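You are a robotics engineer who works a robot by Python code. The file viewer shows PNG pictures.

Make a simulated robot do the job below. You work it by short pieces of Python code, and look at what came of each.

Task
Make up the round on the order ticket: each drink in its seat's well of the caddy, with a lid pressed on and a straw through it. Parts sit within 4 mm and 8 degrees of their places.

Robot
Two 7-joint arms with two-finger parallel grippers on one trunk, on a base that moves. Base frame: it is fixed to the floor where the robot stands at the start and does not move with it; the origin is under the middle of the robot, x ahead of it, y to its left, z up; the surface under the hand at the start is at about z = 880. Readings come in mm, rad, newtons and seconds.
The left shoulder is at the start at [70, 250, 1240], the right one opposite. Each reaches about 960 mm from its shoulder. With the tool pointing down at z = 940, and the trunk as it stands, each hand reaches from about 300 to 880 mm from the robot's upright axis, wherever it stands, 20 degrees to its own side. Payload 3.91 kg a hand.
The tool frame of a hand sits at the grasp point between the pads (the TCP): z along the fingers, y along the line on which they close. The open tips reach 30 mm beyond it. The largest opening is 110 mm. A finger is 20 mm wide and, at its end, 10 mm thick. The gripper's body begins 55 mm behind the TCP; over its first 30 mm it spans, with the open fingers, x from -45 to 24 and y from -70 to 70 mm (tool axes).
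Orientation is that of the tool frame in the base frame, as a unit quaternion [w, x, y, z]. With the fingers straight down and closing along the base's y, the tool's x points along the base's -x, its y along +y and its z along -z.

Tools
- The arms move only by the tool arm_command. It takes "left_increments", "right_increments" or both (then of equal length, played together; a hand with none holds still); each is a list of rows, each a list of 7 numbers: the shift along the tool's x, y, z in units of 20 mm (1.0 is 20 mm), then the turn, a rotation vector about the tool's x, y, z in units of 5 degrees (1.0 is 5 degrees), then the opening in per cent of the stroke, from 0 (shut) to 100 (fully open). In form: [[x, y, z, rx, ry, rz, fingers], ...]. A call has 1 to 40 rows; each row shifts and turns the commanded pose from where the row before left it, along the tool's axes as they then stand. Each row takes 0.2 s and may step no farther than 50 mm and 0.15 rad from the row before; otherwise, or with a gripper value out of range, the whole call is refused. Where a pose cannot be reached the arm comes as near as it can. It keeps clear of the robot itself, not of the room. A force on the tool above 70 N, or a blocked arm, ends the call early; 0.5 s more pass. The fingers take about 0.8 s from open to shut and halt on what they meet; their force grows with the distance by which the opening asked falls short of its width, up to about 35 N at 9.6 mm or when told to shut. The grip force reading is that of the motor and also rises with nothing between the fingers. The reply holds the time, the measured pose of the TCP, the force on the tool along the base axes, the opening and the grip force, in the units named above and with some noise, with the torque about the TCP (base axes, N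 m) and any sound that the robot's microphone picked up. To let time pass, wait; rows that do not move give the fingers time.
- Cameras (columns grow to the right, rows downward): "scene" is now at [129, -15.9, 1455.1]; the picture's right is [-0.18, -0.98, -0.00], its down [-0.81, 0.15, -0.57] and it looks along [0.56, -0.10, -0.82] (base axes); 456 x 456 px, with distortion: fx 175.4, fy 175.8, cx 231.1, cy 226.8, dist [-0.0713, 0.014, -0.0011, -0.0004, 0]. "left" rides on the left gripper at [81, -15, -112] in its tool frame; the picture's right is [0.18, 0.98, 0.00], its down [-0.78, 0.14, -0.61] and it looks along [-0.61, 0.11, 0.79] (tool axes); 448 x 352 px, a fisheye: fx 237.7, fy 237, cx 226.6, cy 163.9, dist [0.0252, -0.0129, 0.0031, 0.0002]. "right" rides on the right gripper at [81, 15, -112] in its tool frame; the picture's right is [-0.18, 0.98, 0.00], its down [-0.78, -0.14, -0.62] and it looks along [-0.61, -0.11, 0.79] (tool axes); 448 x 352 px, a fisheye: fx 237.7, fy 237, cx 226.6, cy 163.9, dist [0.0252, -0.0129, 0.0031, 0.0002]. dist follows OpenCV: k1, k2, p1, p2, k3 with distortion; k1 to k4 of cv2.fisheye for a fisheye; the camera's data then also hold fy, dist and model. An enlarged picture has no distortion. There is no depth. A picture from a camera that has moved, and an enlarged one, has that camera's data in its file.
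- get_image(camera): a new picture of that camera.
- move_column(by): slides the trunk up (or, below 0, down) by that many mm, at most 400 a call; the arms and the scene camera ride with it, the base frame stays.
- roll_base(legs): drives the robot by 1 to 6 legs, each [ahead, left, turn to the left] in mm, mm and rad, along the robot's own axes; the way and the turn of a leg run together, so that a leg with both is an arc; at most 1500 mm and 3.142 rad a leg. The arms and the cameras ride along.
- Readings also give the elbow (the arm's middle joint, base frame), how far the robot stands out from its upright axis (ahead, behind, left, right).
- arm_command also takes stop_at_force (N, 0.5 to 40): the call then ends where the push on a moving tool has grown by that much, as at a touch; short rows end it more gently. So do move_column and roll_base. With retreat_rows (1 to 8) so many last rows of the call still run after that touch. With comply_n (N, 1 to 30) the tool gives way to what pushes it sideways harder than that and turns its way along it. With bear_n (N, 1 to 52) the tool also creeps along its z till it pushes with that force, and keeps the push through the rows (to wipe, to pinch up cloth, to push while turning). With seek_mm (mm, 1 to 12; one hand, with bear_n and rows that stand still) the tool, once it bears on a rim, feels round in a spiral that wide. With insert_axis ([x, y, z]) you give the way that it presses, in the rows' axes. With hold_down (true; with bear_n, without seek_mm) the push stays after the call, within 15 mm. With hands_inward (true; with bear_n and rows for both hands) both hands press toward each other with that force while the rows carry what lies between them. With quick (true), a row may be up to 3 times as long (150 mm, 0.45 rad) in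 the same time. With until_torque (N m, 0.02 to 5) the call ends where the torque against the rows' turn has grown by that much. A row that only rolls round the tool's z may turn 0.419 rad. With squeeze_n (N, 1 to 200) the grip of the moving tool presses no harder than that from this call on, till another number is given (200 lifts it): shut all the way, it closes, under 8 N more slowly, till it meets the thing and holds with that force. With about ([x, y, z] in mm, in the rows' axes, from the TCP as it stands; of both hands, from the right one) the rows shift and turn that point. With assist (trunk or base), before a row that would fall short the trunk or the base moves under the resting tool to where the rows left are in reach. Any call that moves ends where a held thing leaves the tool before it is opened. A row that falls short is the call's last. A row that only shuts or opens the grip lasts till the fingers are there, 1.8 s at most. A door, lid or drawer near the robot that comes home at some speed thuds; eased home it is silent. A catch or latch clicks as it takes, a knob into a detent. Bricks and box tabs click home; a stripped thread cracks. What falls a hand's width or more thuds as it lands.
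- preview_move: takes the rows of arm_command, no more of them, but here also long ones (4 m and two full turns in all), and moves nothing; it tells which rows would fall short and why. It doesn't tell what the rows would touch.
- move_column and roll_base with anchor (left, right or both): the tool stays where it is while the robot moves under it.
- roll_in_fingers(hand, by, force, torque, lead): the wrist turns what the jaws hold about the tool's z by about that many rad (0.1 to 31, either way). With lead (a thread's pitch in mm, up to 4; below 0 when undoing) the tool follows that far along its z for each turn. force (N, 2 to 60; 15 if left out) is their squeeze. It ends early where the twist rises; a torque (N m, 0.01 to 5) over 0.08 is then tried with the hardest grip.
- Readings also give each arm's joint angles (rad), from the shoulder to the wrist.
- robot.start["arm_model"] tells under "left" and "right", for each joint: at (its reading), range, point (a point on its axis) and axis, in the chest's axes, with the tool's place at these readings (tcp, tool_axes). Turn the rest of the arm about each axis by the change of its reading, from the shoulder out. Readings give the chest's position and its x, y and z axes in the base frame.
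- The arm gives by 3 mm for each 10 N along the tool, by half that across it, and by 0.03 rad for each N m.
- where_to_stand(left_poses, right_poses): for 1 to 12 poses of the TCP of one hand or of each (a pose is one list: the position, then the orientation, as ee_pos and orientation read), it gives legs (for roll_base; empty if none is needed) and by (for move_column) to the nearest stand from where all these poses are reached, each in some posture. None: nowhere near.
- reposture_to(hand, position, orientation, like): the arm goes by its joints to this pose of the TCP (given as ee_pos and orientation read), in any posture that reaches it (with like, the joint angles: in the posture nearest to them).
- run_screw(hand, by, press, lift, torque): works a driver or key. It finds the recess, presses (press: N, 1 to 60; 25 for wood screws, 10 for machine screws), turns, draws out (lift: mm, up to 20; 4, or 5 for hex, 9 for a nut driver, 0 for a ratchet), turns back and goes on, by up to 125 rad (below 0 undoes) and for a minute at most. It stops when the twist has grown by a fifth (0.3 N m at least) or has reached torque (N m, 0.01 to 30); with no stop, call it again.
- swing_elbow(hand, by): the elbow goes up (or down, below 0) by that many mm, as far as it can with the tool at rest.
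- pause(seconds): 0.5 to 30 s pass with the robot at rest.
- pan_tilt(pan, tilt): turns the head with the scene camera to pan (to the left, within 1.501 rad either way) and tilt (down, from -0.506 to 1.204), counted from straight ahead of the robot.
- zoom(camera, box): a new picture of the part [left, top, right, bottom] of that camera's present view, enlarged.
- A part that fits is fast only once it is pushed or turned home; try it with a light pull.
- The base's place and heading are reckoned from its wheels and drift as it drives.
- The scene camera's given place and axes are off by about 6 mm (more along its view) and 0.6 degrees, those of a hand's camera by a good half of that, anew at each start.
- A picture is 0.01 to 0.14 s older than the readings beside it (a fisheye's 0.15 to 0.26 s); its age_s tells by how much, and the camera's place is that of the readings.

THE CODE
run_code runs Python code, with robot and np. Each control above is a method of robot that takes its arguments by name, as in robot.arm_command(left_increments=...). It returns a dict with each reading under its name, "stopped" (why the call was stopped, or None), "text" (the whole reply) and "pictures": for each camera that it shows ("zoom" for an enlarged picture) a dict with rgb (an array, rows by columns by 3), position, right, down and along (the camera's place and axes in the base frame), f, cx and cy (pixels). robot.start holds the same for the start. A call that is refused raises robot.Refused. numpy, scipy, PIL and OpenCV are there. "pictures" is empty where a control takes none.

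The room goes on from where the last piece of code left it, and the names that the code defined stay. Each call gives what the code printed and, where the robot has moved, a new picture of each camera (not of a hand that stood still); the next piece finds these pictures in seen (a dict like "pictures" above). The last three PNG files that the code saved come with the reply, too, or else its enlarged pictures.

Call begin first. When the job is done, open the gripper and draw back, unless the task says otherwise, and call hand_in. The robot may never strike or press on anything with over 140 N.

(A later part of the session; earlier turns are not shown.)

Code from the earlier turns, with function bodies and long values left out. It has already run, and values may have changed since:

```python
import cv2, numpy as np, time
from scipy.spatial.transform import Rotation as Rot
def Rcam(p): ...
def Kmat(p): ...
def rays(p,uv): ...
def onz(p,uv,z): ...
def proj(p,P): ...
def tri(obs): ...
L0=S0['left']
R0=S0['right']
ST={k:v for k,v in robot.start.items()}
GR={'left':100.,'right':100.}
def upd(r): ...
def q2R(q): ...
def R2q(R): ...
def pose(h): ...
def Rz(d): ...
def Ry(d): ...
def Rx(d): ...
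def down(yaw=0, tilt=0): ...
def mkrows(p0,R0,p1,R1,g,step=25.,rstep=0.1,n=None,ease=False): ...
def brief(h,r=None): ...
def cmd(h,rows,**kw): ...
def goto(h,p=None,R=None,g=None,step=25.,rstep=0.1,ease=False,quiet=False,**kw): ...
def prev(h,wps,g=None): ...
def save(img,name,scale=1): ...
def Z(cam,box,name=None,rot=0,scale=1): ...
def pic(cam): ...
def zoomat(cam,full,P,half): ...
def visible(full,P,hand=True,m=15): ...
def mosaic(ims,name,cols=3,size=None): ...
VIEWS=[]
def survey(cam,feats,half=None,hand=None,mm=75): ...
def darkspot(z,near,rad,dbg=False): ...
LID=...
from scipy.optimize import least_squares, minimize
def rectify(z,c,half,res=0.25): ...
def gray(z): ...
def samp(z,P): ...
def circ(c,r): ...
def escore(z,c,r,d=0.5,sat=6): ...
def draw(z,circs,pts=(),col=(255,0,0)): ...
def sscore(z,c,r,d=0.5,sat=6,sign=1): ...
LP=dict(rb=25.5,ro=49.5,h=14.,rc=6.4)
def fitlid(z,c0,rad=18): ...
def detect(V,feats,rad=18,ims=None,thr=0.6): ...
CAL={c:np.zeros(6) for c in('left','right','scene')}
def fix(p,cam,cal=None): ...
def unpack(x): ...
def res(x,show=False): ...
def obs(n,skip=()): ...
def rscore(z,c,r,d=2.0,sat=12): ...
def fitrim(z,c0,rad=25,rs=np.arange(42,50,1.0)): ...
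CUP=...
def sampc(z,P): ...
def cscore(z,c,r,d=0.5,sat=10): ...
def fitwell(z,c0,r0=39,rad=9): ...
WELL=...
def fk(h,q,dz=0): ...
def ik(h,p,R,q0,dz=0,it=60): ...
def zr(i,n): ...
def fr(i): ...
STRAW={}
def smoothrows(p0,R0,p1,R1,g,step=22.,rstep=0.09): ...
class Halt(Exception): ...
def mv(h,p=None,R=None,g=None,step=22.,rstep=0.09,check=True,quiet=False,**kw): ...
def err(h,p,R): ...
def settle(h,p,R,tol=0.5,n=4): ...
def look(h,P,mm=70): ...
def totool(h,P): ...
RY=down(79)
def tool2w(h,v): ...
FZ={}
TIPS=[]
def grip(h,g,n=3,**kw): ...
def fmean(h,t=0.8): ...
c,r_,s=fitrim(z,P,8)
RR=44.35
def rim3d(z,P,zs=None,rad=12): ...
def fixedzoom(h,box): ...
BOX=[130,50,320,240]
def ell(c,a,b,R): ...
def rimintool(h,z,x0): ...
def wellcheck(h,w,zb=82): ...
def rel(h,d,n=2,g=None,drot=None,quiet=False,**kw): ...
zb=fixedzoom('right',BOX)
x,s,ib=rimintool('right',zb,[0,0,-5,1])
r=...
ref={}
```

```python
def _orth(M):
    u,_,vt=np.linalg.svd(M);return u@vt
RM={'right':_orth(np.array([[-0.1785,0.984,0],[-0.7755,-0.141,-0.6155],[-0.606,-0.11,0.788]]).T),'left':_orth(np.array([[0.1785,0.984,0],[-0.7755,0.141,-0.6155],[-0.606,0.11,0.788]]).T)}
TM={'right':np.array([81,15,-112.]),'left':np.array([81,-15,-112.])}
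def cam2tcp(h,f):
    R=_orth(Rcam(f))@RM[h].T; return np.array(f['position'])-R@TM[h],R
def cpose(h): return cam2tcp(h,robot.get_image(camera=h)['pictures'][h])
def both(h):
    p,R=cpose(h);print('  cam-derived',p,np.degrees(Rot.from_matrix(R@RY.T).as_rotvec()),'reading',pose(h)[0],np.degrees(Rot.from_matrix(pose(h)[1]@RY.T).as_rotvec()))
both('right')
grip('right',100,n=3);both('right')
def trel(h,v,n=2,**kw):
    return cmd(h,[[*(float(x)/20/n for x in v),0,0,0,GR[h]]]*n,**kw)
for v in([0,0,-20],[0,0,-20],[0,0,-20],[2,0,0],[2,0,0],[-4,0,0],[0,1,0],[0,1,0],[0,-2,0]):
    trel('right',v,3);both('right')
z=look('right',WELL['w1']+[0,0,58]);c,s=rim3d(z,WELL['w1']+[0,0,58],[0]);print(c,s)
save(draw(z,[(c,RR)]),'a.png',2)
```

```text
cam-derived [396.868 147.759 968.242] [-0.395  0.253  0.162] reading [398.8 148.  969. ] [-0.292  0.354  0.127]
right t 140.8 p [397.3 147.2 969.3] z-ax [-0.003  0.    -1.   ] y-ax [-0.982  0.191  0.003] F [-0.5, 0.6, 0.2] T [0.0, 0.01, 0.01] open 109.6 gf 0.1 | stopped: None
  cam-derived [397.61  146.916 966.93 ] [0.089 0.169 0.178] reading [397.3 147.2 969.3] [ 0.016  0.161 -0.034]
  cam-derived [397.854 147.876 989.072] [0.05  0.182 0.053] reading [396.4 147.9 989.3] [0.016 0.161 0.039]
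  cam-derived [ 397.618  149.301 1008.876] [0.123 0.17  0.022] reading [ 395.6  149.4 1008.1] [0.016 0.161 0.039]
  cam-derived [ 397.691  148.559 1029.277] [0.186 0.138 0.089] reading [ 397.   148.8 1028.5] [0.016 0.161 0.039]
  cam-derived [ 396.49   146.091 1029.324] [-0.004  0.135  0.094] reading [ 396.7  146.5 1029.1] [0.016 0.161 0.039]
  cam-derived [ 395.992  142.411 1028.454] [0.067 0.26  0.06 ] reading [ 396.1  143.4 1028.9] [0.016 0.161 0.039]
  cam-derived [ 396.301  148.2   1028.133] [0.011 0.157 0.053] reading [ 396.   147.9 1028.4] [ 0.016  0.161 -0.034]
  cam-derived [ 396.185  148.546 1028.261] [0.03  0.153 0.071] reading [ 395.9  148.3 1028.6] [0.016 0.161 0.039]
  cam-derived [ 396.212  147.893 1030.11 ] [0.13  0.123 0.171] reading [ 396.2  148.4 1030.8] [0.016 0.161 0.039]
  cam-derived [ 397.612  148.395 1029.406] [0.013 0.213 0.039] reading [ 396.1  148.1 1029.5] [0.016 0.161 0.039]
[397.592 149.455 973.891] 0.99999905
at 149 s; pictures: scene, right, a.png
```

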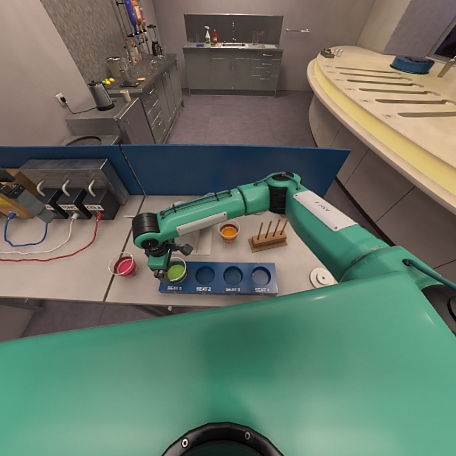

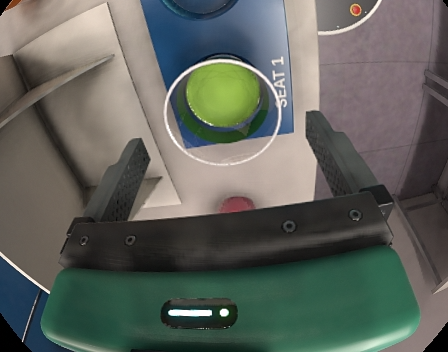

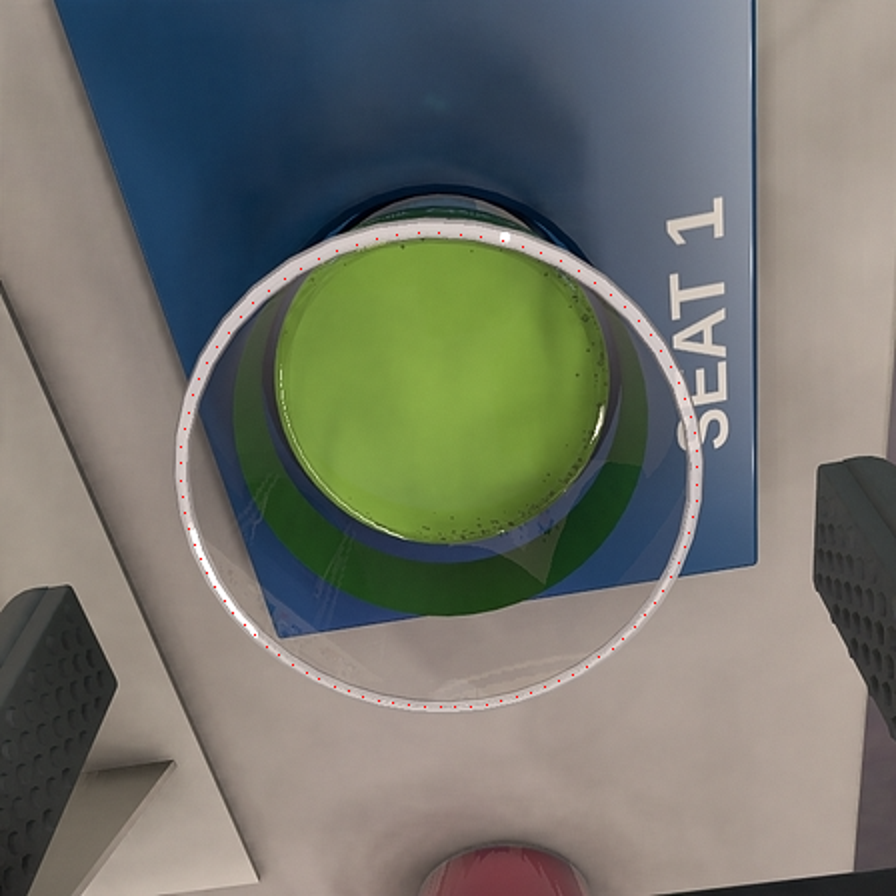

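```python
def mount(z,h,tcp):
    q=dict(z);p,R=tcp
    q['position']=p+R@TM[h];q['right'],q['down'],q['along']=(R@RM[h]).T
    return q
def avgpose(a,b,w=0.5):
    return a[0]*(1-w)+b[0]*w, Rot.from_rotvec(w*Rot.from_matrix(b[1]@a[1].T).as_rotvec()).as_matrix()@a[1]
OB=[]
CUP0={k:v.copy() for k,v in CUP.items()}
for i,V in enumerate(VIEWS):
    h=V['cam']
    if h=='scene' or i in(21,22):continue
    V['avg']=avgpose(V['tcp'],cam2tcp(h,V['full']))
    for n,z0 in V['z'].items():
        z=fix(z0,h)
        if n in LID: c,r_,s=fitlid(z,LID[n],5);ok=s>0.8;kind='lid'
        elif n in CUP: c,r_,s=fitrim(z,CUP[n],6);ok=s>0.75;kind='cup'
        elif n in WELL: c,r_,s=fitwell(z,WELL[n],rad=3);ok=s>0.75;kind='well'
        else: continue
        if ok: OB.append((i,h,n,kind,{k:z0[k] for k in('f','cx','cy')},proj(z,c)[0],r_/((c-z['position'])@z['along'])))
print(len(OB))
fn=sorted({o[2] for o in OB});vi=sorted({o[0] for o in OB});kinds=['lid','cup','well'];P0={**LID,**CUP,**WELL};kof={o[2]:o[3] for o in OB}
def unp(x):
    cal={'left':x[:6],'right':x[6:12]};zk=dict(zip(kinds,x[12:15]));rk=dict(zip(kinds,x[15:18]));tip=x[18:21]
    P={n:np.r_[x[21+2*j:23+2*j],zk[kof[n]]] for j,n in enumerate(fn)}
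    o=21+2*len(fn);dv={i:x[o+6*j:o+6*j+6] for j,i in enumerate(vi)}
    return cal,P,rk,tip,dv
def res2(x,show=False):
    cal,P,rk,tip,dv=unp(x);out=[];cam={}
    for i in vi:
        p,R=VIEWS[i]['avg'];h=VIEWS[i]['cam'];R=Rot.from_rotvec(dv[i][3:]).as_matrix()@R
        Rc=R@RM[h];cam[i]=(p+dv[i][:3]+R@TM[h]+Rc@cal[h][:3],Rc@Rot.from_rotvec(cal[h][3:]).as_matrix())
        out+=[*(dv[i][:3]/0.6),*(dv[i][3:]/0.0012)]
    for i,h,n,k,z,uv,ra in OB:
        c=(P[n]-cam[i][0])@cam[i][1]
        e=c[:2]-(uv-[z['cx'],z['cy']])/z['f']*c[2];er=ra*c[2]-rk[k]
        if show: print(i,h,n,e,round(er,2))
        out+=[*(e/0.25),er/0.1]
    for h,sg,sx,uv in TIPS:
        z=FZ[h,sg][0];c=(np.array([sx*tip[0],sg*tip[1],tip[2]])-TM[h]-RM[h]@cal[h][:3])@(RM[h]@Rot.from_rotvec(cal[h][3:]).as_matrix())
        e=c[:2]-(uv-[z['cx'],z['cy']])/z['f']*c[2]
        if show: print(h,sg,sx,e)
        out+=[*(e/0.25)]
    out+=[*((tip-[10,55.3,30])/[0.5,0.7,0.5])]
    for h in cal: out+=[*(cal[h][:3]/3),*(cal[h][3:]/0.006)]
    return np.array(out)
x0=np.r_[CAL['left'],CAL['right'],905.2,967.6,915.2,25,44.5,39.1,10,55,30,np.concatenate([P0[n][:2] for n in fn]),np.zeros(6*len(vi))]
o=least_squares(res2,x0,loss='soft_l1',x_scale='jac')
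cal2,P2,rk,tip,dv=unp(o.x);rr=res2(o.x,True)
print({c:(v[:3],np.degrees(v[3:])) for c,v in cal2.items()},P2,rk,tip)
print(np.sqrt(np.diag(np.linalg.inv(o.jac.T@o.jac)))[:21]);print(np.array([np.r_[v[:3],np.degrees(v[3:])] for v in dv.values()]).std(0))
```

```text
69
1 left A [-0.082 -0.044] 0.09
1 left B [0.049 0.156] 0.03
2 right A [-0.01  -0.013] 0.07
2 right B [-0.004 -0.002] 0.02
2 right C [-0.006 -0.058] -0.01
3 left B [-0.035 -0.018] 0.03
3 left C [0.074 0.056] -0.03
5 left B [ 0.045 -0.037] -0.04
6 left A [-0.007 -0.154] 0.06
6 left B [-0.031  0.084] -0.02
7 left C [0.022 0.055] -0.04
8 left A [0.004 0.048] 0.09
8 left B [ 0.19  -0.049] 0.01
8 left D [-0.108  0.02 ] -0.06
9 left B [0.   0.01] 0.03
9 left red [-0.     0.009] -0.02
9 left w1 [ 0.061 -0.016] -0.01
9 left w2 [-0.07   0.036] -0.02
9 left w3 [ 0.05  -0.008] -0.14
11 right D [0.027 0.012] 0.06
11 right green [ 0.023 -0.041] -0.03
11 right orange [0.032 0.017] -0.01
11 right w3 [-0.028  0.031] -0.08
11 right w4 [-0.041  0.023] -0.04
12 right C [ 0.03  -0.041] -0.02
12 right green [ 0.015 -0.064] -0.15
12 right brown [-0.122  0.072] 0.25
12 right orange [0.043 0.029] 0.09
13 right C [-0.007  0.076] 0.02
13 right green [-0.097  0.007] -0.05
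13 right brown [-0.017 -0.207] -0.03
13 right w3 [-0.074  0.022] 0.02
13 right w4 [0.092 0.04 ] 0.04
14 right C [-0.034 -0.212] 0.01
14 right D [-0.03   0.065] -0.06
14 right green [0.013 0.12 ] 0.01
14 right brown [0.171 0.027] 0.07
15 right B [0.125 0.042] -0.02
15 right C [ 0.052 -0.185] -0.02
15 right D [0.017 0.096] -0.05
15 right green [0.004 0.022] -0.07
15 right brown [-0.065 -0.049] 0.06
15 right blue [-0.027 -0.032] 0.04
16 right B [0.09  0.023] 0.01
16 right w3 [-0.09   0.012] 0.1
16 right w4 [0.045 0.016] 0.05
17 right green [0.076 0.005] -0.07
17 right brown [ 0.026 -0.027] -0.04
17 right orange [0.023 0.037] 0.05
17 right w2 [-0.114 -0.07 ] 0.07
17 right w3 [0.052 0.112] 0.02
18 right B [-0.01   0.091] 0.02
18 right D [-0.047  0.   ] -0.07
18 right green [0.059 0.048] 0.06
18 right brown [ 0.03  -0.136] -0.06
18 right w4 [ 0.002 -0.062] -0.01
19 right blue [ 0.029 -0.001] 0.05
19 right w3 [-0.01  -0.018] -0.04
19 right w4 [-0.01   0.079] -0.0
20 right D [0.023 0.012] -0.02
20 right w1 [-0.055  0.003] -0.01
20 right w2 [-0.069 -0.021] -0.03
20 right w3 [0.093 0.051] -0.03
20 right w4 [-0.002 -0.043] -0.04
23 right B [ 0.001 -0.143] -0.01
23 right C [-0.021  0.008] -0.04
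23 right brown [0.075 0.238] -0.02
23 right orange [-0.019 -0.009] -0.03
23 right w3 [-0.017 -0.022] 0.19
right -1 1 [-0.2   -0.038]
right -1 -1 [-0.124 -0.   ]
right 1 1 [ 0.026 -0.106]
right 1 -1 [0.04  0.075]
left -1 1 [0.04  0.071]
left -1 -1 [0.052 0.022]
left 1 1 [-0.212 -0.073]
left 1 -1 [-0.065 -0.184]
{'left': (array([-0.597,  2.335,  8.656]), array([-0.477, -0.104,  0.232])), 'right': (array([ 2.263, -4.03 ,  6.233]), array([-0.113, -0.023, -0.128]))} {'A': array([763.82 , 144.969, 902.6  ]), 'B': array([ 705.637, -258.466,  902.6  ]), 'C': array([ 554.652, -512.796,  902.6  ]), 'D': array([ 283.601, -425.386,  902.6  ]), 'blue': array([721.719, -33.415, 964.822]), 'brown': array([ 645.297, -393.128,  964.822]), 'green': array([ 438.221, -431.042,  964.822]), 'orange': array([546.181, -84.056, 964.822]), 'red': array([453.582, 350.826, 964.822]), 'w1': array([397.476, 148.426, 913.514]), 'w2': array([376.855,  40.286, 913.514]), 'w3': array([356.41 , -67.667, 913.514]), 'w4': array([ 335.815, -175.825,  913.514])} {'lid': np.float64(24.953307188582567), 'cup': np.float64(44.61893846927143), 'well': np.float64(39.10692037395433)} [ 9.744 55.57  29.281]
[0.214 0.604 1.138 0.001 0.001 0.001 0.184 0.556 1.137 0.001 0.001 0.001 1.215 1.22  1.212 0.032 0.058 0.045 0.118 0.319 0.783]
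[0.399 0.393 0.309 0.028 0.028 0.224]
at 149 s; pictures: none, as the robot has not moved
```

```python
CAL.update(cal2);RR=rk['cup'];LP['rb']=rk['lid']
for n,v in P2.items():
    for D in(LID,CUP,WELL):
        if n in D: D[n]=v.copy()
for k in STRAW: STRAW[k]=STRAW[k]+[0,-0.4,-2.6]
rawpose=lambda h:(np.array(ST[h+'_ee_pos'],float),q2R(ST[h+'_orientation']))
CP={h:avgpose(rawpose(h),cpose(h)) for h in('left','right')}
NK={'left':1.5,'right':1.5}
def pose(h): return CP[h][0].copy(),CP[h][1].copy()
def cmd(h,rows,**kw):
    r=upd(robot.arm_command(**{h+'_increments':rows},**kw)); GR[h]=rows[-1][6]
    p,R=CP[h];dist=0
    for w in rows:
        d=R@np.array(w[:3])*20;p=p+d;dist+=np.linalg.norm(d)+np.linalg.norm(w[3:6])*10;R=R@Rot.from_rotvec(np.radians(np.array(w[3:6])*5)).as_matrix()
    m=avgpose(rawpose(h),cpose(h))
    odd=r['stopped'] or any(k in kw for k in('bear_n','comply_n','seek_mm')) or np.linalg.norm(m[0]-p)>4
    if odd: CP[h]=m;NK[h]=1
    else:
        NK[h]=min(NK[h]+1,6 if dist<80 else 2.5);CP[h]=avgpose((p,R),m,1/NK[h])
    return r
def look(h,P,mm=70):
    full=pic(h)
    if h!='scene': full=mount(full,h,CP[h])
    d=np.linalg.norm(np.array(P)-full['position']);ff=fix(full,h)
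    uv=proj(ff,P)[0]; H,W=full['rgb'].shape[:2];half=int(np.clip(full['f']*mm/d,12,170))
    l=int(round(min(max(uv[0]-half,0),W-2*half)));t=int(round(min(max(uv[1]-half,0),H-2*half)))
    z=dict(robot.zoom(camera=h,box=[l,t,l+2*half,t+2*half])['pictures']['zoom'])
    for k in('position','right','down','along'): z[k]=ff[k]
    return z
def fixedzoom(h,box):
    return fix(mount(robot.zoom(camera=h,box=box)['pictures']['zoom'],h,CP[h]),h)
mv('right',[397,148,1060],RY,step=15)
mv('right',[400,-60,1130],RY,step=30)
mv('right',[500,-300,1150],RY,step=30)
mv('right',[645,-393,1130],RY,step=30)
mv('right',[645.3,-393.1,1025],RY)
z=look('right',CUP['brown']);c,s=rim3d(z,CUP['brown'],[0],6);print(c,s,totool('right',c))
save(draw(z,[(c,RR)]),'a.png',1);print(ST['right_joint angles'],ST['right_elbow'])
```

```text
right t 150.6 p [ 397.305  148.129 1059.795] z-ax [ 0.002 -0.    -1.   ] y-ax [-0.982  0.19  -0.002] F [-0.1, 0.5, 0.3] T [0.04, -0.03, -0.02] open 109.6 gf 0.0 | stopped: None
right t 153.2 p [ 399.62   -60.363 1130.315] z-ax [ 0.002 -0.    -1.   ] y-ax [-0.982  0.19  -0.002] F [0.3, 0.1, -0.1] T [0.02, -0.02, -0.02] open 109.6 gf 0.1 | stopped: None
right t 156.6 p [ 499.163 -299.876 1150.201] z-ax [-0.    -0.001 -1.   ] y-ax [-0.981  0.193  0.   ] F [0.4, -0.1, 0.1] T [-0.01, 0.02, 0.04] open 109.6 gf 0.1 | stopped: None
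right t 158.9 p [ 644.401 -393.023 1129.715] z-ax [-0.001 -0.001 -1.   ] y-ax [-0.981  0.193  0.   ] F [-0.1, 1.3, 0.0] T [-0.01, 0.0, 0.02] open 109.6 gf 0.0 | stopped: None
right t 160.9 p [ 644.954 -393.119 1024.557] z-ax [-0.001  0.002 -1.   ] y-ax [-0.982  0.19   0.001] F [-0.3, -0.4, 0.5] T [0.05, -0.05, 0.02] open 109.6 gf 0.0 | stopped: None
[ 645.513 -392.311  963.912] 0.99984676 [-0.77  -0.475 60.646]
[1.281, 0.923, -1.511, 1.431, 1.424, -1.374, -0.864] [319.7, -556.7, 1292.7]
at 161 s; pictures: scene, right, a.png
```

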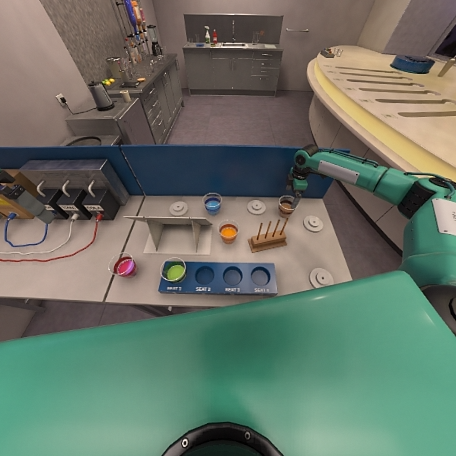

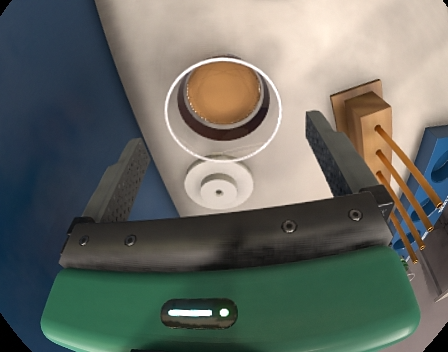

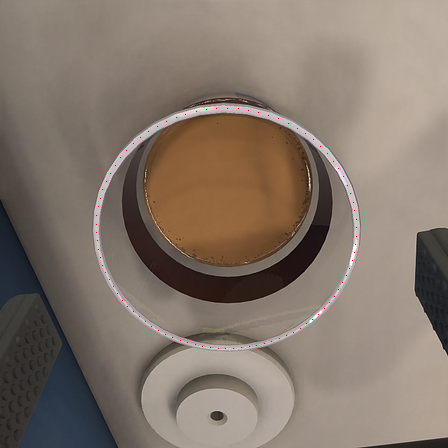

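```python
BOXH={'right':[130,50,320,240],'left':[133,38,323,228]}
def cupin(h,x0=[0,0,-4,1.3]):
    z=fixedzoom(h,BOXH[h]);x,s,im=rimintool(h,z,x0);print('rim in tool',x,round(s,2),'open',ST[h+'_opening']);return x,im
def pickcup(h,c,R):
    pg=np.r_[c[:2],960.]
    r=mv(h,pg,R,stop_at_force=6)
    if r['stopped']: raise Halt('touch')
    print('empty',fmean(h,1.5)[0])
    grip(h,0,n=2,squeeze_n=20);fmean(h,0.6)
    x0,ia=cupin(h)
    mv(h,pg+[0,0,10],R,step=3)
    print('held',fmean(h,1.5)[0])
    x1,ib=cupin(h)
    if x1[2]-x0[2]>2.5: raise Halt('slip')
    mv(h,pg+[0,0,30],R,step=5);fmean(h,1.5)
    x2,ic=cupin(h)
    mosaic([ia,ib,ic],'a.png',3)
    return x2
x=pickcup('right',c,RY)
```

```text
right t 163.9 p [ 645.449 -392.561  959.892] z-ax [-0.001  0.001 -1.   ] y-ax [-0.982  0.19   0.001] F [-0.5, -0.2, -0.1] T [-0.04, -0.01, 0.01] open 109.6 gf 0.1 | stopped: None
empty [ 0.3  0.1 -0.8]
right t 167.4 p [ 645.286 -392.562  959.976] z-ax [-0.001  0.001 -1.   ] y-ax [-0.982  0.19   0.001] F [0.1, 0.4, 0.4] T [0.01, -0.03, -0.04] open 81.9 gf 18.0 | stopped: None
rim in tool [-1.333 -0.51  -2.57   1.214] 0.58 open 81.7
right t 169.7 p [ 645.541 -392.301  970.003] z-ax [-0.001 -0.    -1.   ] y-ax [-0.982  0.19   0.   ] F [0.2, 0.0, -1.6] T [0.03, -0.01, -0.02] open 81.9 gf 17.0 | stopped: None
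held [ 0.3 -1.  -1.4]
rim in tool [-1.337 -0.511 -2.646  1.23 ] 0.58 open 81.9
right t 172.9 p [ 645.588 -392.372  989.758] z-ax [-0.001  0.    -1.   ] y-ax [-0.982  0.191  0.001] F [-1.0, -0.1, -2.1] T [0.0, -0.01, -0.02] open 81.9 gf 17.8 | stopped: None
rim in tool [-1.446 -0.494 -2.563  1.23 ] 0.56 open 81.9
at 174 s; pictures: scene, right, a.png
```

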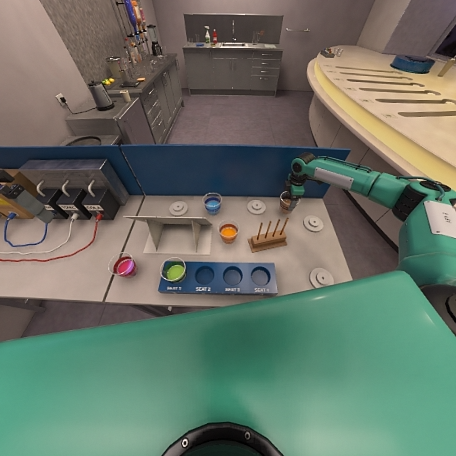

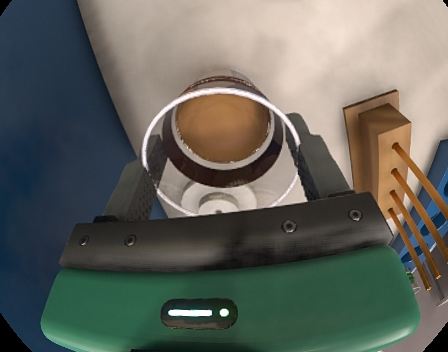

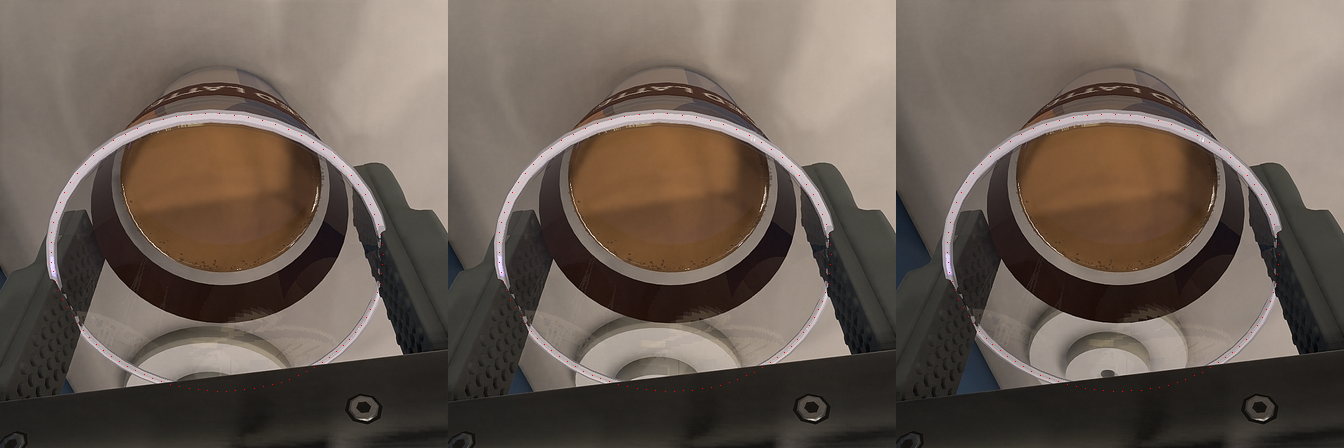

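```python
mv('right',[640,-400,1030],RY,step=10)
mv('right',[570,-445,1030],RY,step=15)
mv('right',[420,-435,1030],RY,step=15)
x,_=cupin('right')
if x[2]>2: raise Halt('slip')
mv('right',[372,-320,1030],RY,step=15)
mv('right',[376.8,40.3,1030],RY,step=18)
x,_=cupin('right')
c,im=wellcheck('right','w2')
mv('right',np.r_[c[:2],1003],RY,step=8)
c,im2=wellcheck('right','w2');mosaic([im,im2],'a.png',2,700)
```

```text
right t 176.5 p [ 639.922 -400.047 1029.994] z-ax [-0. -0. -1.] y-ax [-0.982  0.19   0.   ] F [0.1, -0.5, -2.2] T [0.01, -0.01, -0.01] open 81.9 gf 17.6 | stopped: None
right t 178.5 p [ 569.989 -444.992 1030.129] z-ax [-0.001  0.    -1.   ] y-ax [-0.982  0.19   0.001] F [-0.6, 0.1, -1.4] T [-0.02, 0.02, 0.01] open 81.9 gf 17.6 | stopped: None
right t 181.6 p [ 419.868 -435.268 1029.764] z-ax [-0.001 -0.    -1.   ] y-ax [-0.982  0.191  0.001] F [-0.2, 0.2, -1.5] T [-0.02, -0.02, -0.03] open 81.9 gf 17.1 | stopped: None
rim in tool [-1.585 -0.195 -2.631  1.003] 0.46 open 81.9
right t 184.5 p [ 371.383 -319.124 1029.771] z-ax [-0.001 -0.    -1.   ] y-ax [-0.982  0.19   0.001] F [0.7, -0.4, -0.1] T [0.02, -0.02, -0.01] open 81.9 gf 18.2 | stopped: None
right t 189.9 p [ 377.041   40.351 1029.25 ] z-ax [ 0.002 -0.001 -1.   ] y-ax [-0.982  0.191 -0.002] F [-0.5, 0.7, -1.7] T [-0.01, -0.02, -0.05] open 81.9 gf 17.8 | stopped: None
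rim in tool [-2.379 -0.587 -1.857  1.275] 0.61 open 81.9
well [376.433  39.782 913.514] 39.09090071426428 0.4674946963787079 cup bottom (assumed) [377.208  40.275 947.25 ]
right t 191.6 p [ 376.369   39.977 1002.859] z-ax [ 0.001 -0.001 -1.   ] y-ax [-0.982  0.19  -0.002] F [0.6, 0.6, -0.7] T [-0.01, 0.0, 0.0] open 81.9 gf 17.8 | stopped: None
well [375.377  40.653 913.514] 38.928182756652774 0.4200458526611328 cup bottom (assumed) [376.483  39.904 920.859]
at 192 s; pictures: scene, right, a.png
```

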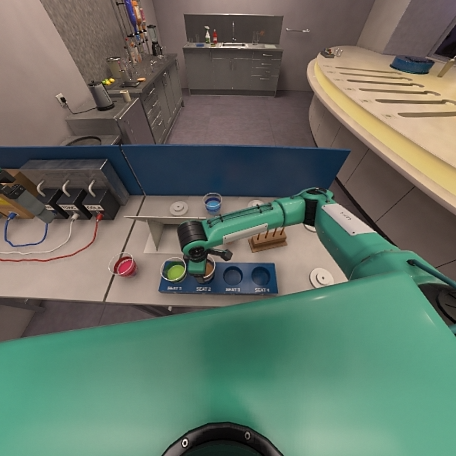

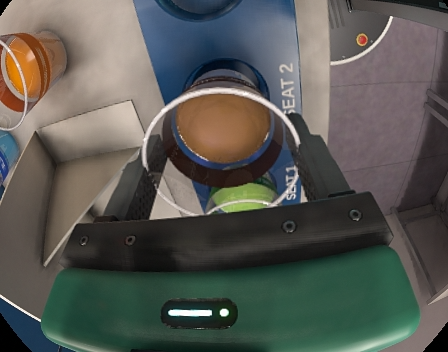

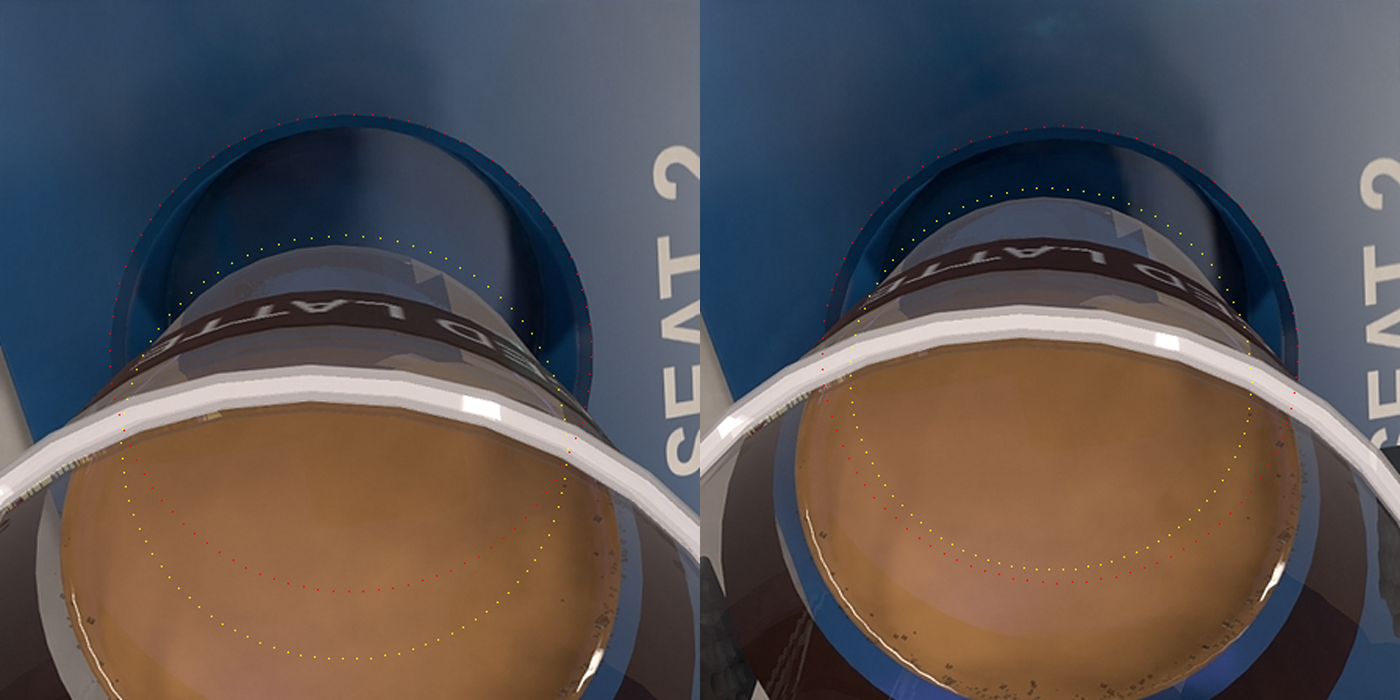

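```python
def setcup(h,xy,R,w):
    r=mv(h,np.r_[xy,975],R,step=4,stop_at_force=4)
    if r['stopped']: raise Halt('early touch')
    print('hang',fmean(h,1)[0])
    r=mv(h,np.r_[xy,962],R,step=1.2,stop_at_force=2.5)
    print('down',fmean(h,1)[0])
    x,_=cupin(h);print('rim world',tool2w(h,x[:3]))
    if pose(h)[0][2]>970.5: raise Halt('not down')
    grip(h,100,n=3)
    mv(h,np.r_[pose(h)[0][:2],1030],R,step=12)
    P=WELL[w]+[0,0,57.5]
    z=look(h,P);c,s=rim3d(z,P,[0],6);print('rim',c,s)
    save(draw(z,[(c,RR)]),'a.png',1.5)
    return c
RIM={}
RIM['w2']=setcup('right',[375.9,39.8],RY,'w2')
```

```text
right t 193.8 p [376.155  39.985 974.856] z-ax [ 0.001 -0.001 -1.   ] y-ax [-0.982  0.191 -0.001] F [0.2, -0.4, 0.0] T [0.03, 0.04, 0.02] open 81.9 gf 17.5 | stopped: None
hang [-0.8  0.2 -1.6]
right t 197.1 p [377.749  39.813 968.315] z-ax [-0.001 -0.003 -1.   ] y-ax [-0.98   0.197  0.   ] F [0.2, -0.8, -0.6] T [0.0, -0.02, -0.01] open 81.7 gf 17.8 | stopped: stopped in row 9 (right hand): the force on the tool changed by as much as was asked; the commanded pose now lies on the row's line, as far along as the tool got
    stopped in row 9 (right hand) : the force on the tool changed by as much as was asked; the commanded pose now lies on the row's line, as far along as the tool got
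down [-0.1 -0.8  0. ]
rim in tool [-1.607 -0.581 -2.388  1.473] 0.65 open 81.7
rim world [378.636  41.282 970.698]
right t 199.1 p [377.693  39.97  968.419] z-ax [-0.001 -0.003 -1.   ] y-ax [-0.981  0.196  0.001] F [-0.4, -0.2, 0.4] T [0.01, -0.02, 0.04] open 109.9 gf 0.1 | stopped: None
right t 201.2 p [ 377.381   39.966 1029.796] z-ax [-0.001  0.    -1.   ] y-ax [-0.982  0.19   0.001] F [0.3, -0.1, -0.1] T [0.0, -0.02, -0.03] open 109.9 gf 0.0 | stopped: None
rim [379.092  40.756 972.789] 0.9999873
at 201 s; pictures: scene, right, a.png
```

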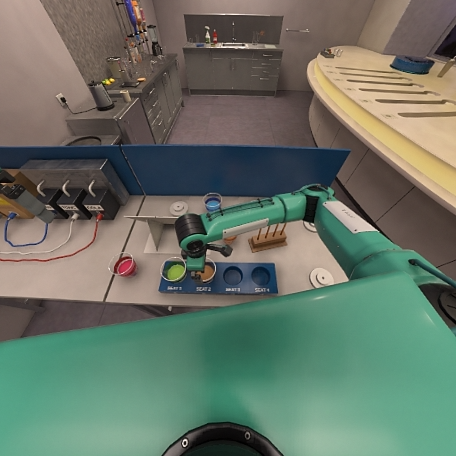

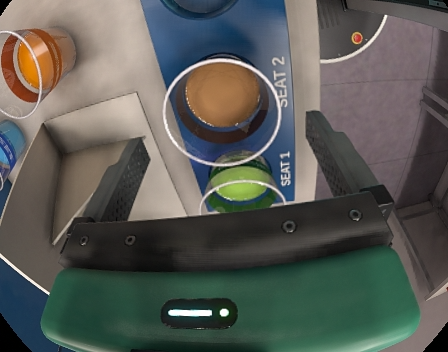

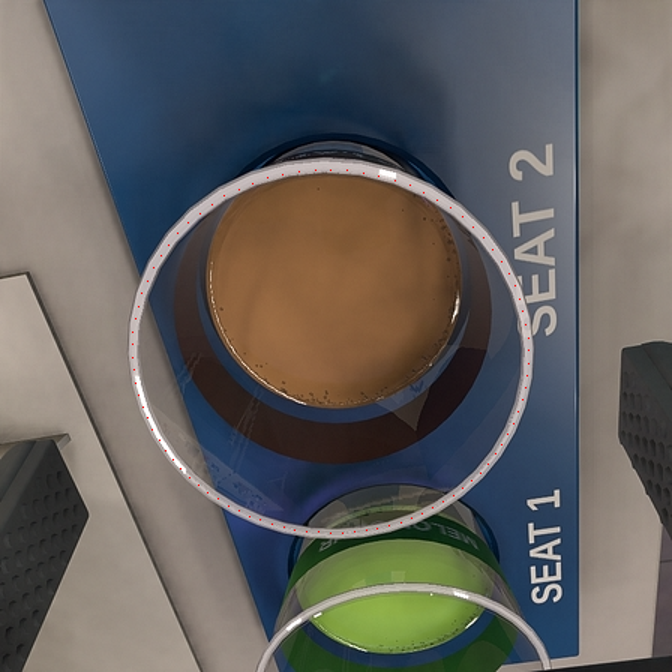

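```python
mv('right',[377,30,1100],RY,step=20)
mv('right',[450,-130,1170],RY,step=30)
mv('right',[720,-80,1170],RY,step=30)
mv('right',[721.7,-33.4,1130],RY,step=25)
print(ST['right_joint angles'],ST['right_elbow'])
mv('right',[721.7,-33.4,1025],RY,stop_at_force=8)
z=look('right',CUP['blue']);c,s=rim3d(z,CUP['blue'],[0],6);print(c,s,totool('right',c))
save(draw(z,[(c,RR)]),'a.png',1);print(ST['right_joint angles'],ST['right_elbow'])
```

```text
right t 202.8 p [ 376.913   30.232 1099.987] z-ax [ 0.  0. -1.] y-ax [-0.982  0.191  0.   ] F [0.1, 0.0, -0.6] T [-0.01, 0.01, -0.03] open 109.9 gf 0.2 | stopped: None
right t 205.7 p [ 449.974 -130.182 1169.967] z-ax [-0. -0. -1.] y-ax [-0.982  0.19   0.   ] F [0.5, 0.5, -0.4] T [-0.02, -0.04, 0.01] open 109.9 gf 0.0 | stopped: None
right t 209.4 p [ 719.892  -79.887 1169.885] z-ax [-0.001  0.    -1.   ] y-ax [-0.982  0.19   0.001] F [-0.7, -0.4, -1.0] T [-0.02, -0.01, 0.01] open 109.9 gf 0.0 | stopped: None
right t 210.8 p [ 721.821  -33.375 1129.988] z-ax [-0. -0. -1.] y-ax [-0.982  0.191  0.   ] F [0.1, -0.6, -0.1] T [-0.01, 0.04, -0.01] open 109.9 gf 0.2 | stopped: None
[1.408, 0.182, -1.37, 1.068, 1.347, -1.641, -0.517] [460.4, -302.6, 1299.4]
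right t 215.5 p [ 721.756  -33.287 1025.282] z-ax [-0.  0. -1.] y-ax [-0.982  0.191  0.   ] F [-0.1, 0.4, -0.1] T [0.0, -0.05, 0.04] open 109.9 gf 0.1 | stopped: None
[722.277 -32.744 964.143] 0.99999976 [-0.614 -0.431 61.139]
[1.286, 0.155, -1.424, 0.99, 1.279, -1.496, -0.555] [455.9, -292.3, 1251.3]
at 215 s; pictures: scene, right, a.png
```

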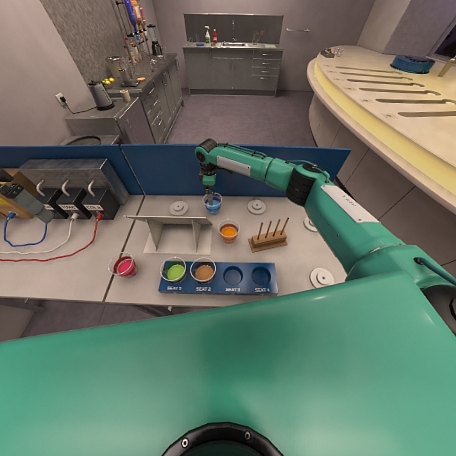

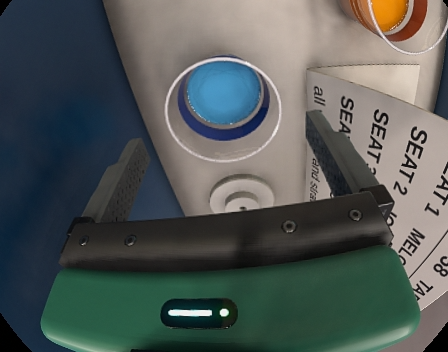

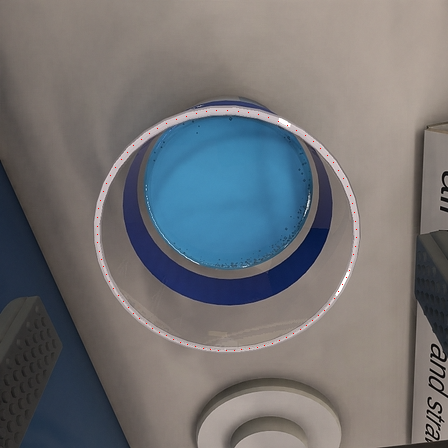

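```python
x=pickcup('right',c,RY)
```

```text
right t 218.5 p [722.458 -32.114 960.041] z-ax [-0.001  0.    -1.   ] y-ax [-0.982  0.19   0.001] F [-0.5, -0.1, 0.4] T [0.02, 0.0, -0.03] open 109.9 gf 0.2 | stopped: None
empty [ 0.5  1.  -0.5]
right t 222.1 p [722.699 -31.964 960.144] z-ax [-0.  0. -1.] y-ax [-0.982  0.19   0.   ] F [-0.6, 0.2, 0.6] T [-0.03, -0.05, 0.0] open 81.7 gf 18.1 | stopped: None
rim in tool [-0.131  0.137 -2.597  0.861] 0.6 open 81.5
right t 224.3 p [722.392 -32.891 969.981] z-ax [ 0. -0. -1.] y-ax [-0.982  0.191 -0.   ] F [0.2, 0.6, -1.3] T [-0.01, 0.0, 0.01] open 81.5 gf 17.2 | stopped: None
held [-0.1  0.6 -1. ]
rim in tool [-0.252  0.062 -2.454  0.824] 0.6 open 81.5
right t 227.8 p [722.149 -32.744 990.005] z-ax [ 0. -0. -1.] y-ax [-0.982  0.191 -0.   ] F [0.6, -0.5, -1.5] T [0.0, 0.01, -0.01] open 81.5 gf 17.1 | stopped: None
rim in tool [-0.183  0.108 -2.511  0.858] 0.61 open 81.5
at 229 s; pictures: scene, right, a.png
```

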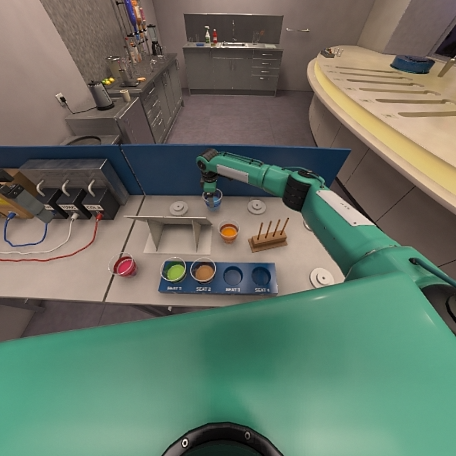

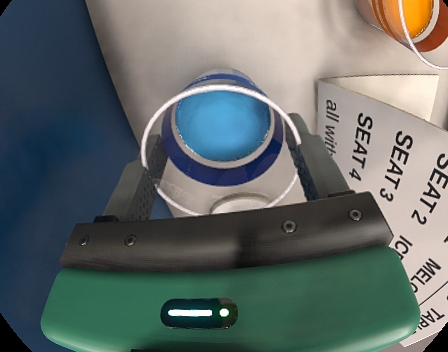

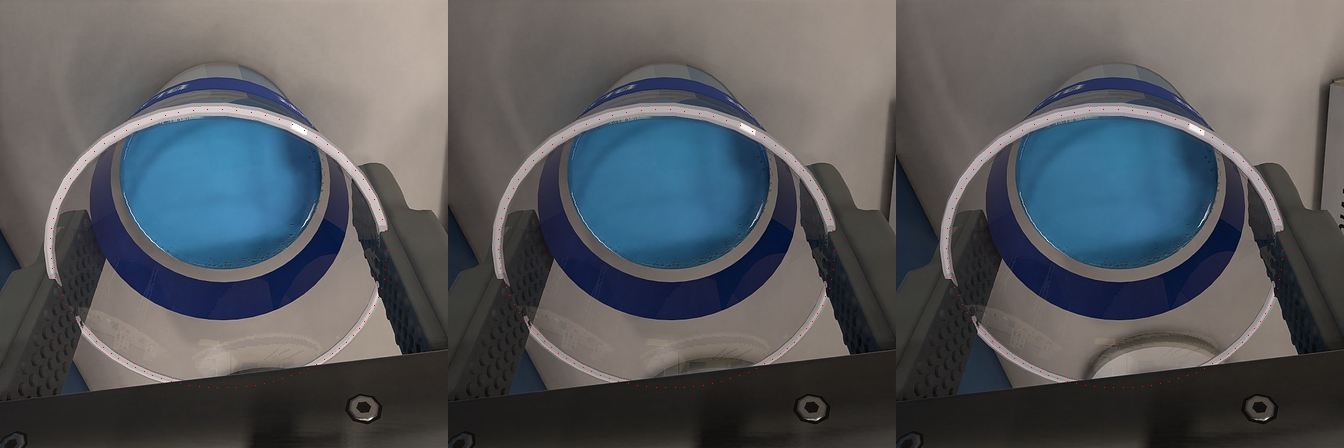

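```python
mv('right',[720,-40,1030],RY,step=10)
mv('right',[635,-400,1030],RY,step=18)
x,_=cupin('right')
if x[2]>2: raise Halt('slip')
mv('right',[570,-445,1030],RY,step=15)
mv('right',[420,-435,1030],RY,step=15)
mv('right',[360,-320,1030],RY,step=15)
mv('right',[335.8,-175.8,1030],RY,step=15)
x,_=cupin('right')
c,im=wellcheck('right','w4')
mv('right',np.r_[c[:2],1003],RY,step=8)
c,im2=wellcheck('right','w4');mosaic([im,im2],'a.png',2,700);print(ST['right_joint angles'],ST['right_elbow'])
```

```text
right t 231.2 p [ 719.899  -40.111 1029.845] z-ax [ 0. -0. -1.] y-ax [-0.982  0.19  -0.   ] F [-0.1, 0.4, -1.8] T [0.01, -0.03, 0.03] open 81.5 gf 17.0 | stopped: None
right t 237.0 p [ 635.109 -400.337 1030.027] z-ax [ 0.  0. -1.] y-ax [-0.982  0.19  -0.   ] F [-0.2, -0.2, -0.7] T [0.0, -0.02, -0.02] open 81.5 gf 16.8 | stopped: None
rim in tool [-0.132 -0.034 -2.499  0.739] 0.58 open 81.5
right t 239.3 p [ 570.132 -444.904 1029.498] z-ax [ 0.  0. -1.] y-ax [-0.982  0.19   0.   ] F [-0.3, -0.6, -0.9] T [0.02, 0.01, 0.02] open 81.5 gf 17.6 | stopped: None
right t 242.4 p [ 419.619 -435.075 1029.164] z-ax [ 0.  0. -1.] y-ax [-0.982  0.191 -0.   ] F [0.9, -0.4, -1.4] T [-0.02, -0.03, 0.04] open 81.5 gf 17.3 | stopped: None
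right t 245.1 p [ 360.158 -320.092 1029.849] z-ax [-0.    -0.001 -1.   ] y-ax [-0.982  0.19  -0.   ] F [0.1, -0.2, -1.3] T [0.0, 0.0, 0.01] open 81.5 gf 16.9 | stopped: None
right t 248.8 p [ 336.188 -175.532 1029.883] z-ax [ 0.    -0.001 -1.   ] y-ax [-0.982  0.19  -0.   ] F [0.0, 0.2, -0.2] T [0.0, 0.0, 0.03] open 81.5 gf 17.5 | stopped: None
rim in tool [-0.462 -0.496 -2.104  1.295] 0.59 open 81.5
well [ 336.692 -174.987  913.514] 39.42777484929027 0.45851489901542664 cup bottom (assumed) [ 336.206 -175.575  947.883]
right t 250.5 p [ 336.92  -174.768 1002.854] z-ax [-0. -0. -1.] y-ax [-0.982  0.19   0.   ] F [0.6, -0.1, -1.4] T [0.0, -0.02, 0.01] open 81.5 gf 17.0 | stopped: None
well [ 335.565 -176.447  913.514] 38.09892991934124 0.3762286603450775 cup bottom (assumed) [ 336.915 -174.769  920.854]
[0.962, 0.873, -1.531, 2.384, 0.99, -1.559, 0.127] [295.2, -546.1, 1208.4]
at 250 s; pictures: scene, right, a.png
```

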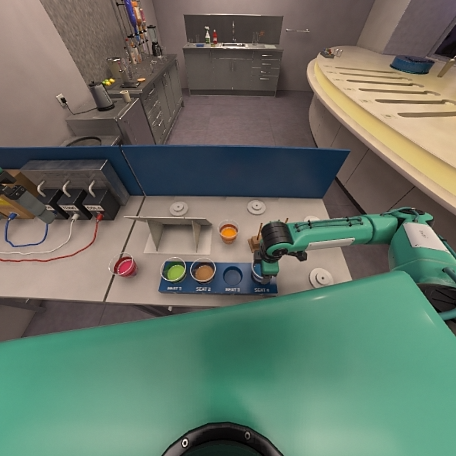

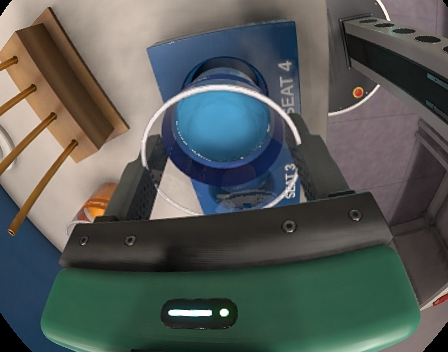

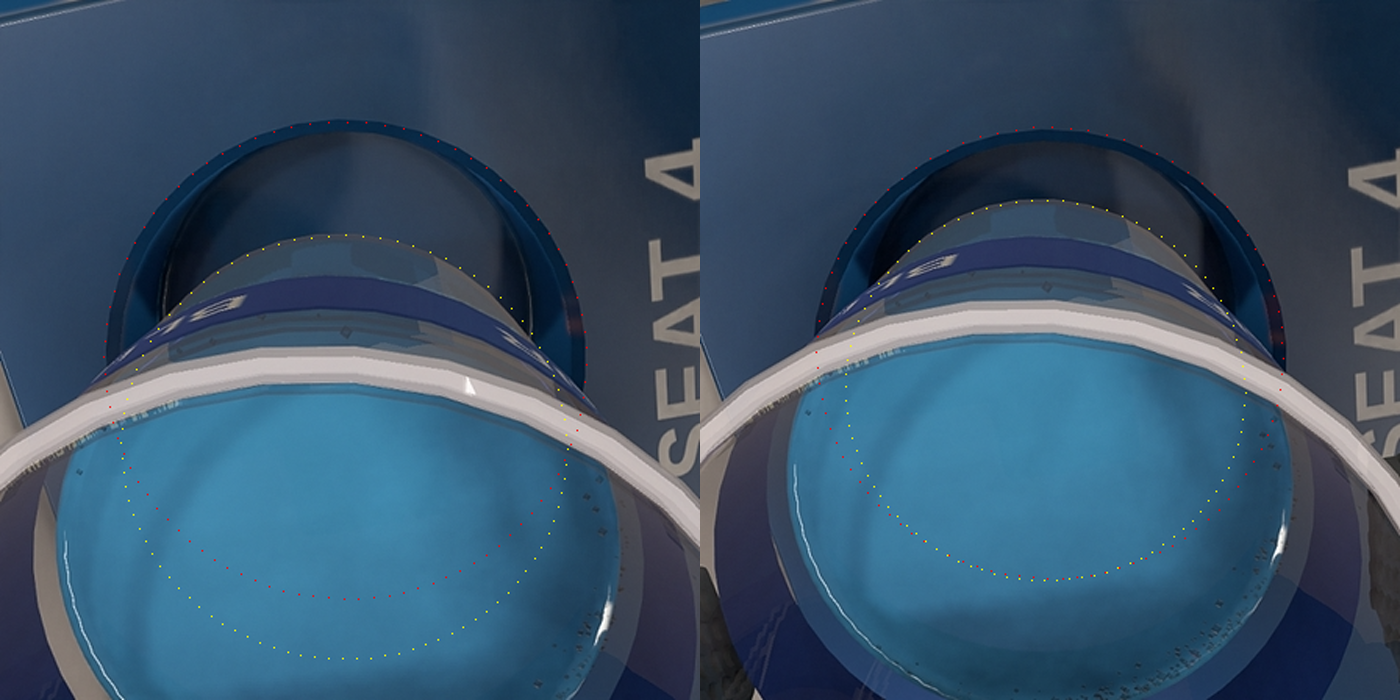

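```python
RIM['w4']=setcup('right',[336.1,-175.3],RY,'w4')
mv('right',[340,-200,1100],RY,step=20)
mv('right',[380,-450,1150],RY,step=30)
RL=down(-101);
for yaw in(79,-101,-11):
  for n,P in[('red',[453.6,351,960]),('w3',[356,-68,968]),('w3up',[356,-68,1090]),('A',[764,145,920]),('w1lid',[397,148,1000])]:
    q,e,m,el=ik('left',P,down(yaw),np.array(ST['left_joint angles'])+[0,0,0,0,0,0,np.radians(yaw+10)]);print(yaw,n,q,round(e,3),round(m,2),el.round())
```

```text
right t 252.8 p [ 336.227 -175.292  975.012] z-ax [ 0. -0. -1.] y-ax [-0.982  0.191 -0.   ] F [-0.3, -0.5, -1.1] T [0.01, 0.01, -0.01] open 81.5 gf 17.9 | stopped: None
hang [ 0.1  0.4 -1.6]
right t 256.0 p [ 336.17  -175.18   968.515] z-ax [ 0.  0. -1.] y-ax [-0.982  0.19  -0.   ] F [-0.2, -0.6, -2.0] T [0.0, 0.01, 0.01] open 81.5 gf 16.8 | stopped: stopped in row 9 (right hand): the force on the tool changed by as much as was asked; the commanded pose now lies on the row's line, as far along as the tool got
    stopped in row 9 (right hand) : the force on the tool changed by as much as was asked; the commanded pose now lies on the row's line, as far along as the tool got
down [ 0.   0.5 -0.7]
rim in tool [-0.454 -0.459 -2.082  1.357] 0.61 open 81.5
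rim world [ 336.707 -174.822  970.597]
right t 258.0 p [ 335.8   -174.891  968.044] z-ax [ 0.     0.004 -1.   ] y-ax [-0.982  0.19   0.001] F [0.2, -0.4, -0.3] T [0.04, 0.0, 0.0] open 109.9 gf 0.1 | stopped: None
right t 260.1 p [ 335.705 -174.822 1029.803] z-ax [-0.001 -0.001 -1.   ] y-ax [-0.982  0.191  0.001] F [0.1, 0.5, 0.4] T [-0.02, 0.0, 0.01] open 109.9 gf 0.1 | stopped: None
rim [ 335.867 -174.295  973.05 ] 1.0
right t 261.9 p [ 340.049 -200.217 1100.059] z-ax [-0.001 -0.001 -1.   ] y-ax [-0.982  0.191  0.001] F [0.9, 0.2, -0.6] T [0.01, 0.0, 0.0] open 109.9 gf 0.1 | stopped: None
right t 265.1 p [ 379.361 -450.541 1150.858] z-ax [-0.001 -0.001 -1.   ] y-ax [-0.982  0.191  0.001] F [-0.7, -1.6, 0.8] T [-0.01, -0.01, 0.0] open 109.9 gf 0.0 | stopped: None
79 red [ 0.997  1.166 -1.495  1.998 -1.975  1.261 -0.875] 0.0 0.52 [ 218.  611. 1270.]
79 w3 [ 1.28   0.119 -1.888  1.916 -1.969  1.355  0.125] 0.0 0.52 [ 451.  280. 1245.]
79 w3up [ 1.586  0.105 -1.824  2.042 -1.672  1.341  0.184] 0.0 0.47 [ 470.  274. 1366.]
79 A [ 1.229  0.147 -1.611  0.603 -1.695  1.245 -1.279] 0.0 0.55 [ 445.  290. 1231.]
79 w1lid [ 1.241  0.75  -1.753  2.202 -2.011  1.398 -0.249] 0.0 0.31 [ 358.  509. 1262.]
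-101 red [ 1.895  0.899 -2.566  1.99  -1.71   0.719 -3.002] 0.86 0.0 [ 318.  559. 1428.]
-101 w3 [ 1.502  0.019 -2.095  1.916 -1.834  1.108 -2.927] 0.0 0.08 [ 468.  242. 1328.]
-101 w3up [ 1.649  0.087 -1.876  2.042 -1.636  1.27  -2.952] 0.0 0.05 [ 469.  267. 1391.]
-101 A [ 1.263  0.149 -1.726  0.614 -1.589  1.207 -3.002] 1.41 0.0 [ 449.  291. 1241.]
-101 w1lid [ 1.887  0.391 -2.518  2.202 -1.843  0.744 -3.002] 0.125 0.0 [ 430.  398. 1461.]
-11 red [ 1.106  1.166 -1.627  1.998 -1.955  1.219 -2.427] 0.0 0.52 [ 227.  611. 1285.]
-11 w3 [ 1.289  0.116 -1.896  1.916 -1.964  1.346 -1.442] 0.0 0.52 [ 452.  279. 1248.]
-11 w3up [ 1.588  0.105 -1.826  2.042 -1.671  1.339 -1.387] 0.0 0.47 [ 470.  274. 1367.]
-11 A [ 1.24   0.147 -1.648  0.604 -1.66   1.233 -2.849] 0.0 0.15 [ 446.  290. 1234.]
-11 w1lid [ 1.272  0.745 -1.788  2.202 -2.003  1.375 -1.809] 0.0 0.31 [ 362.  508. 1270.]
at 265 s; pictures: scene, right, a.png
```

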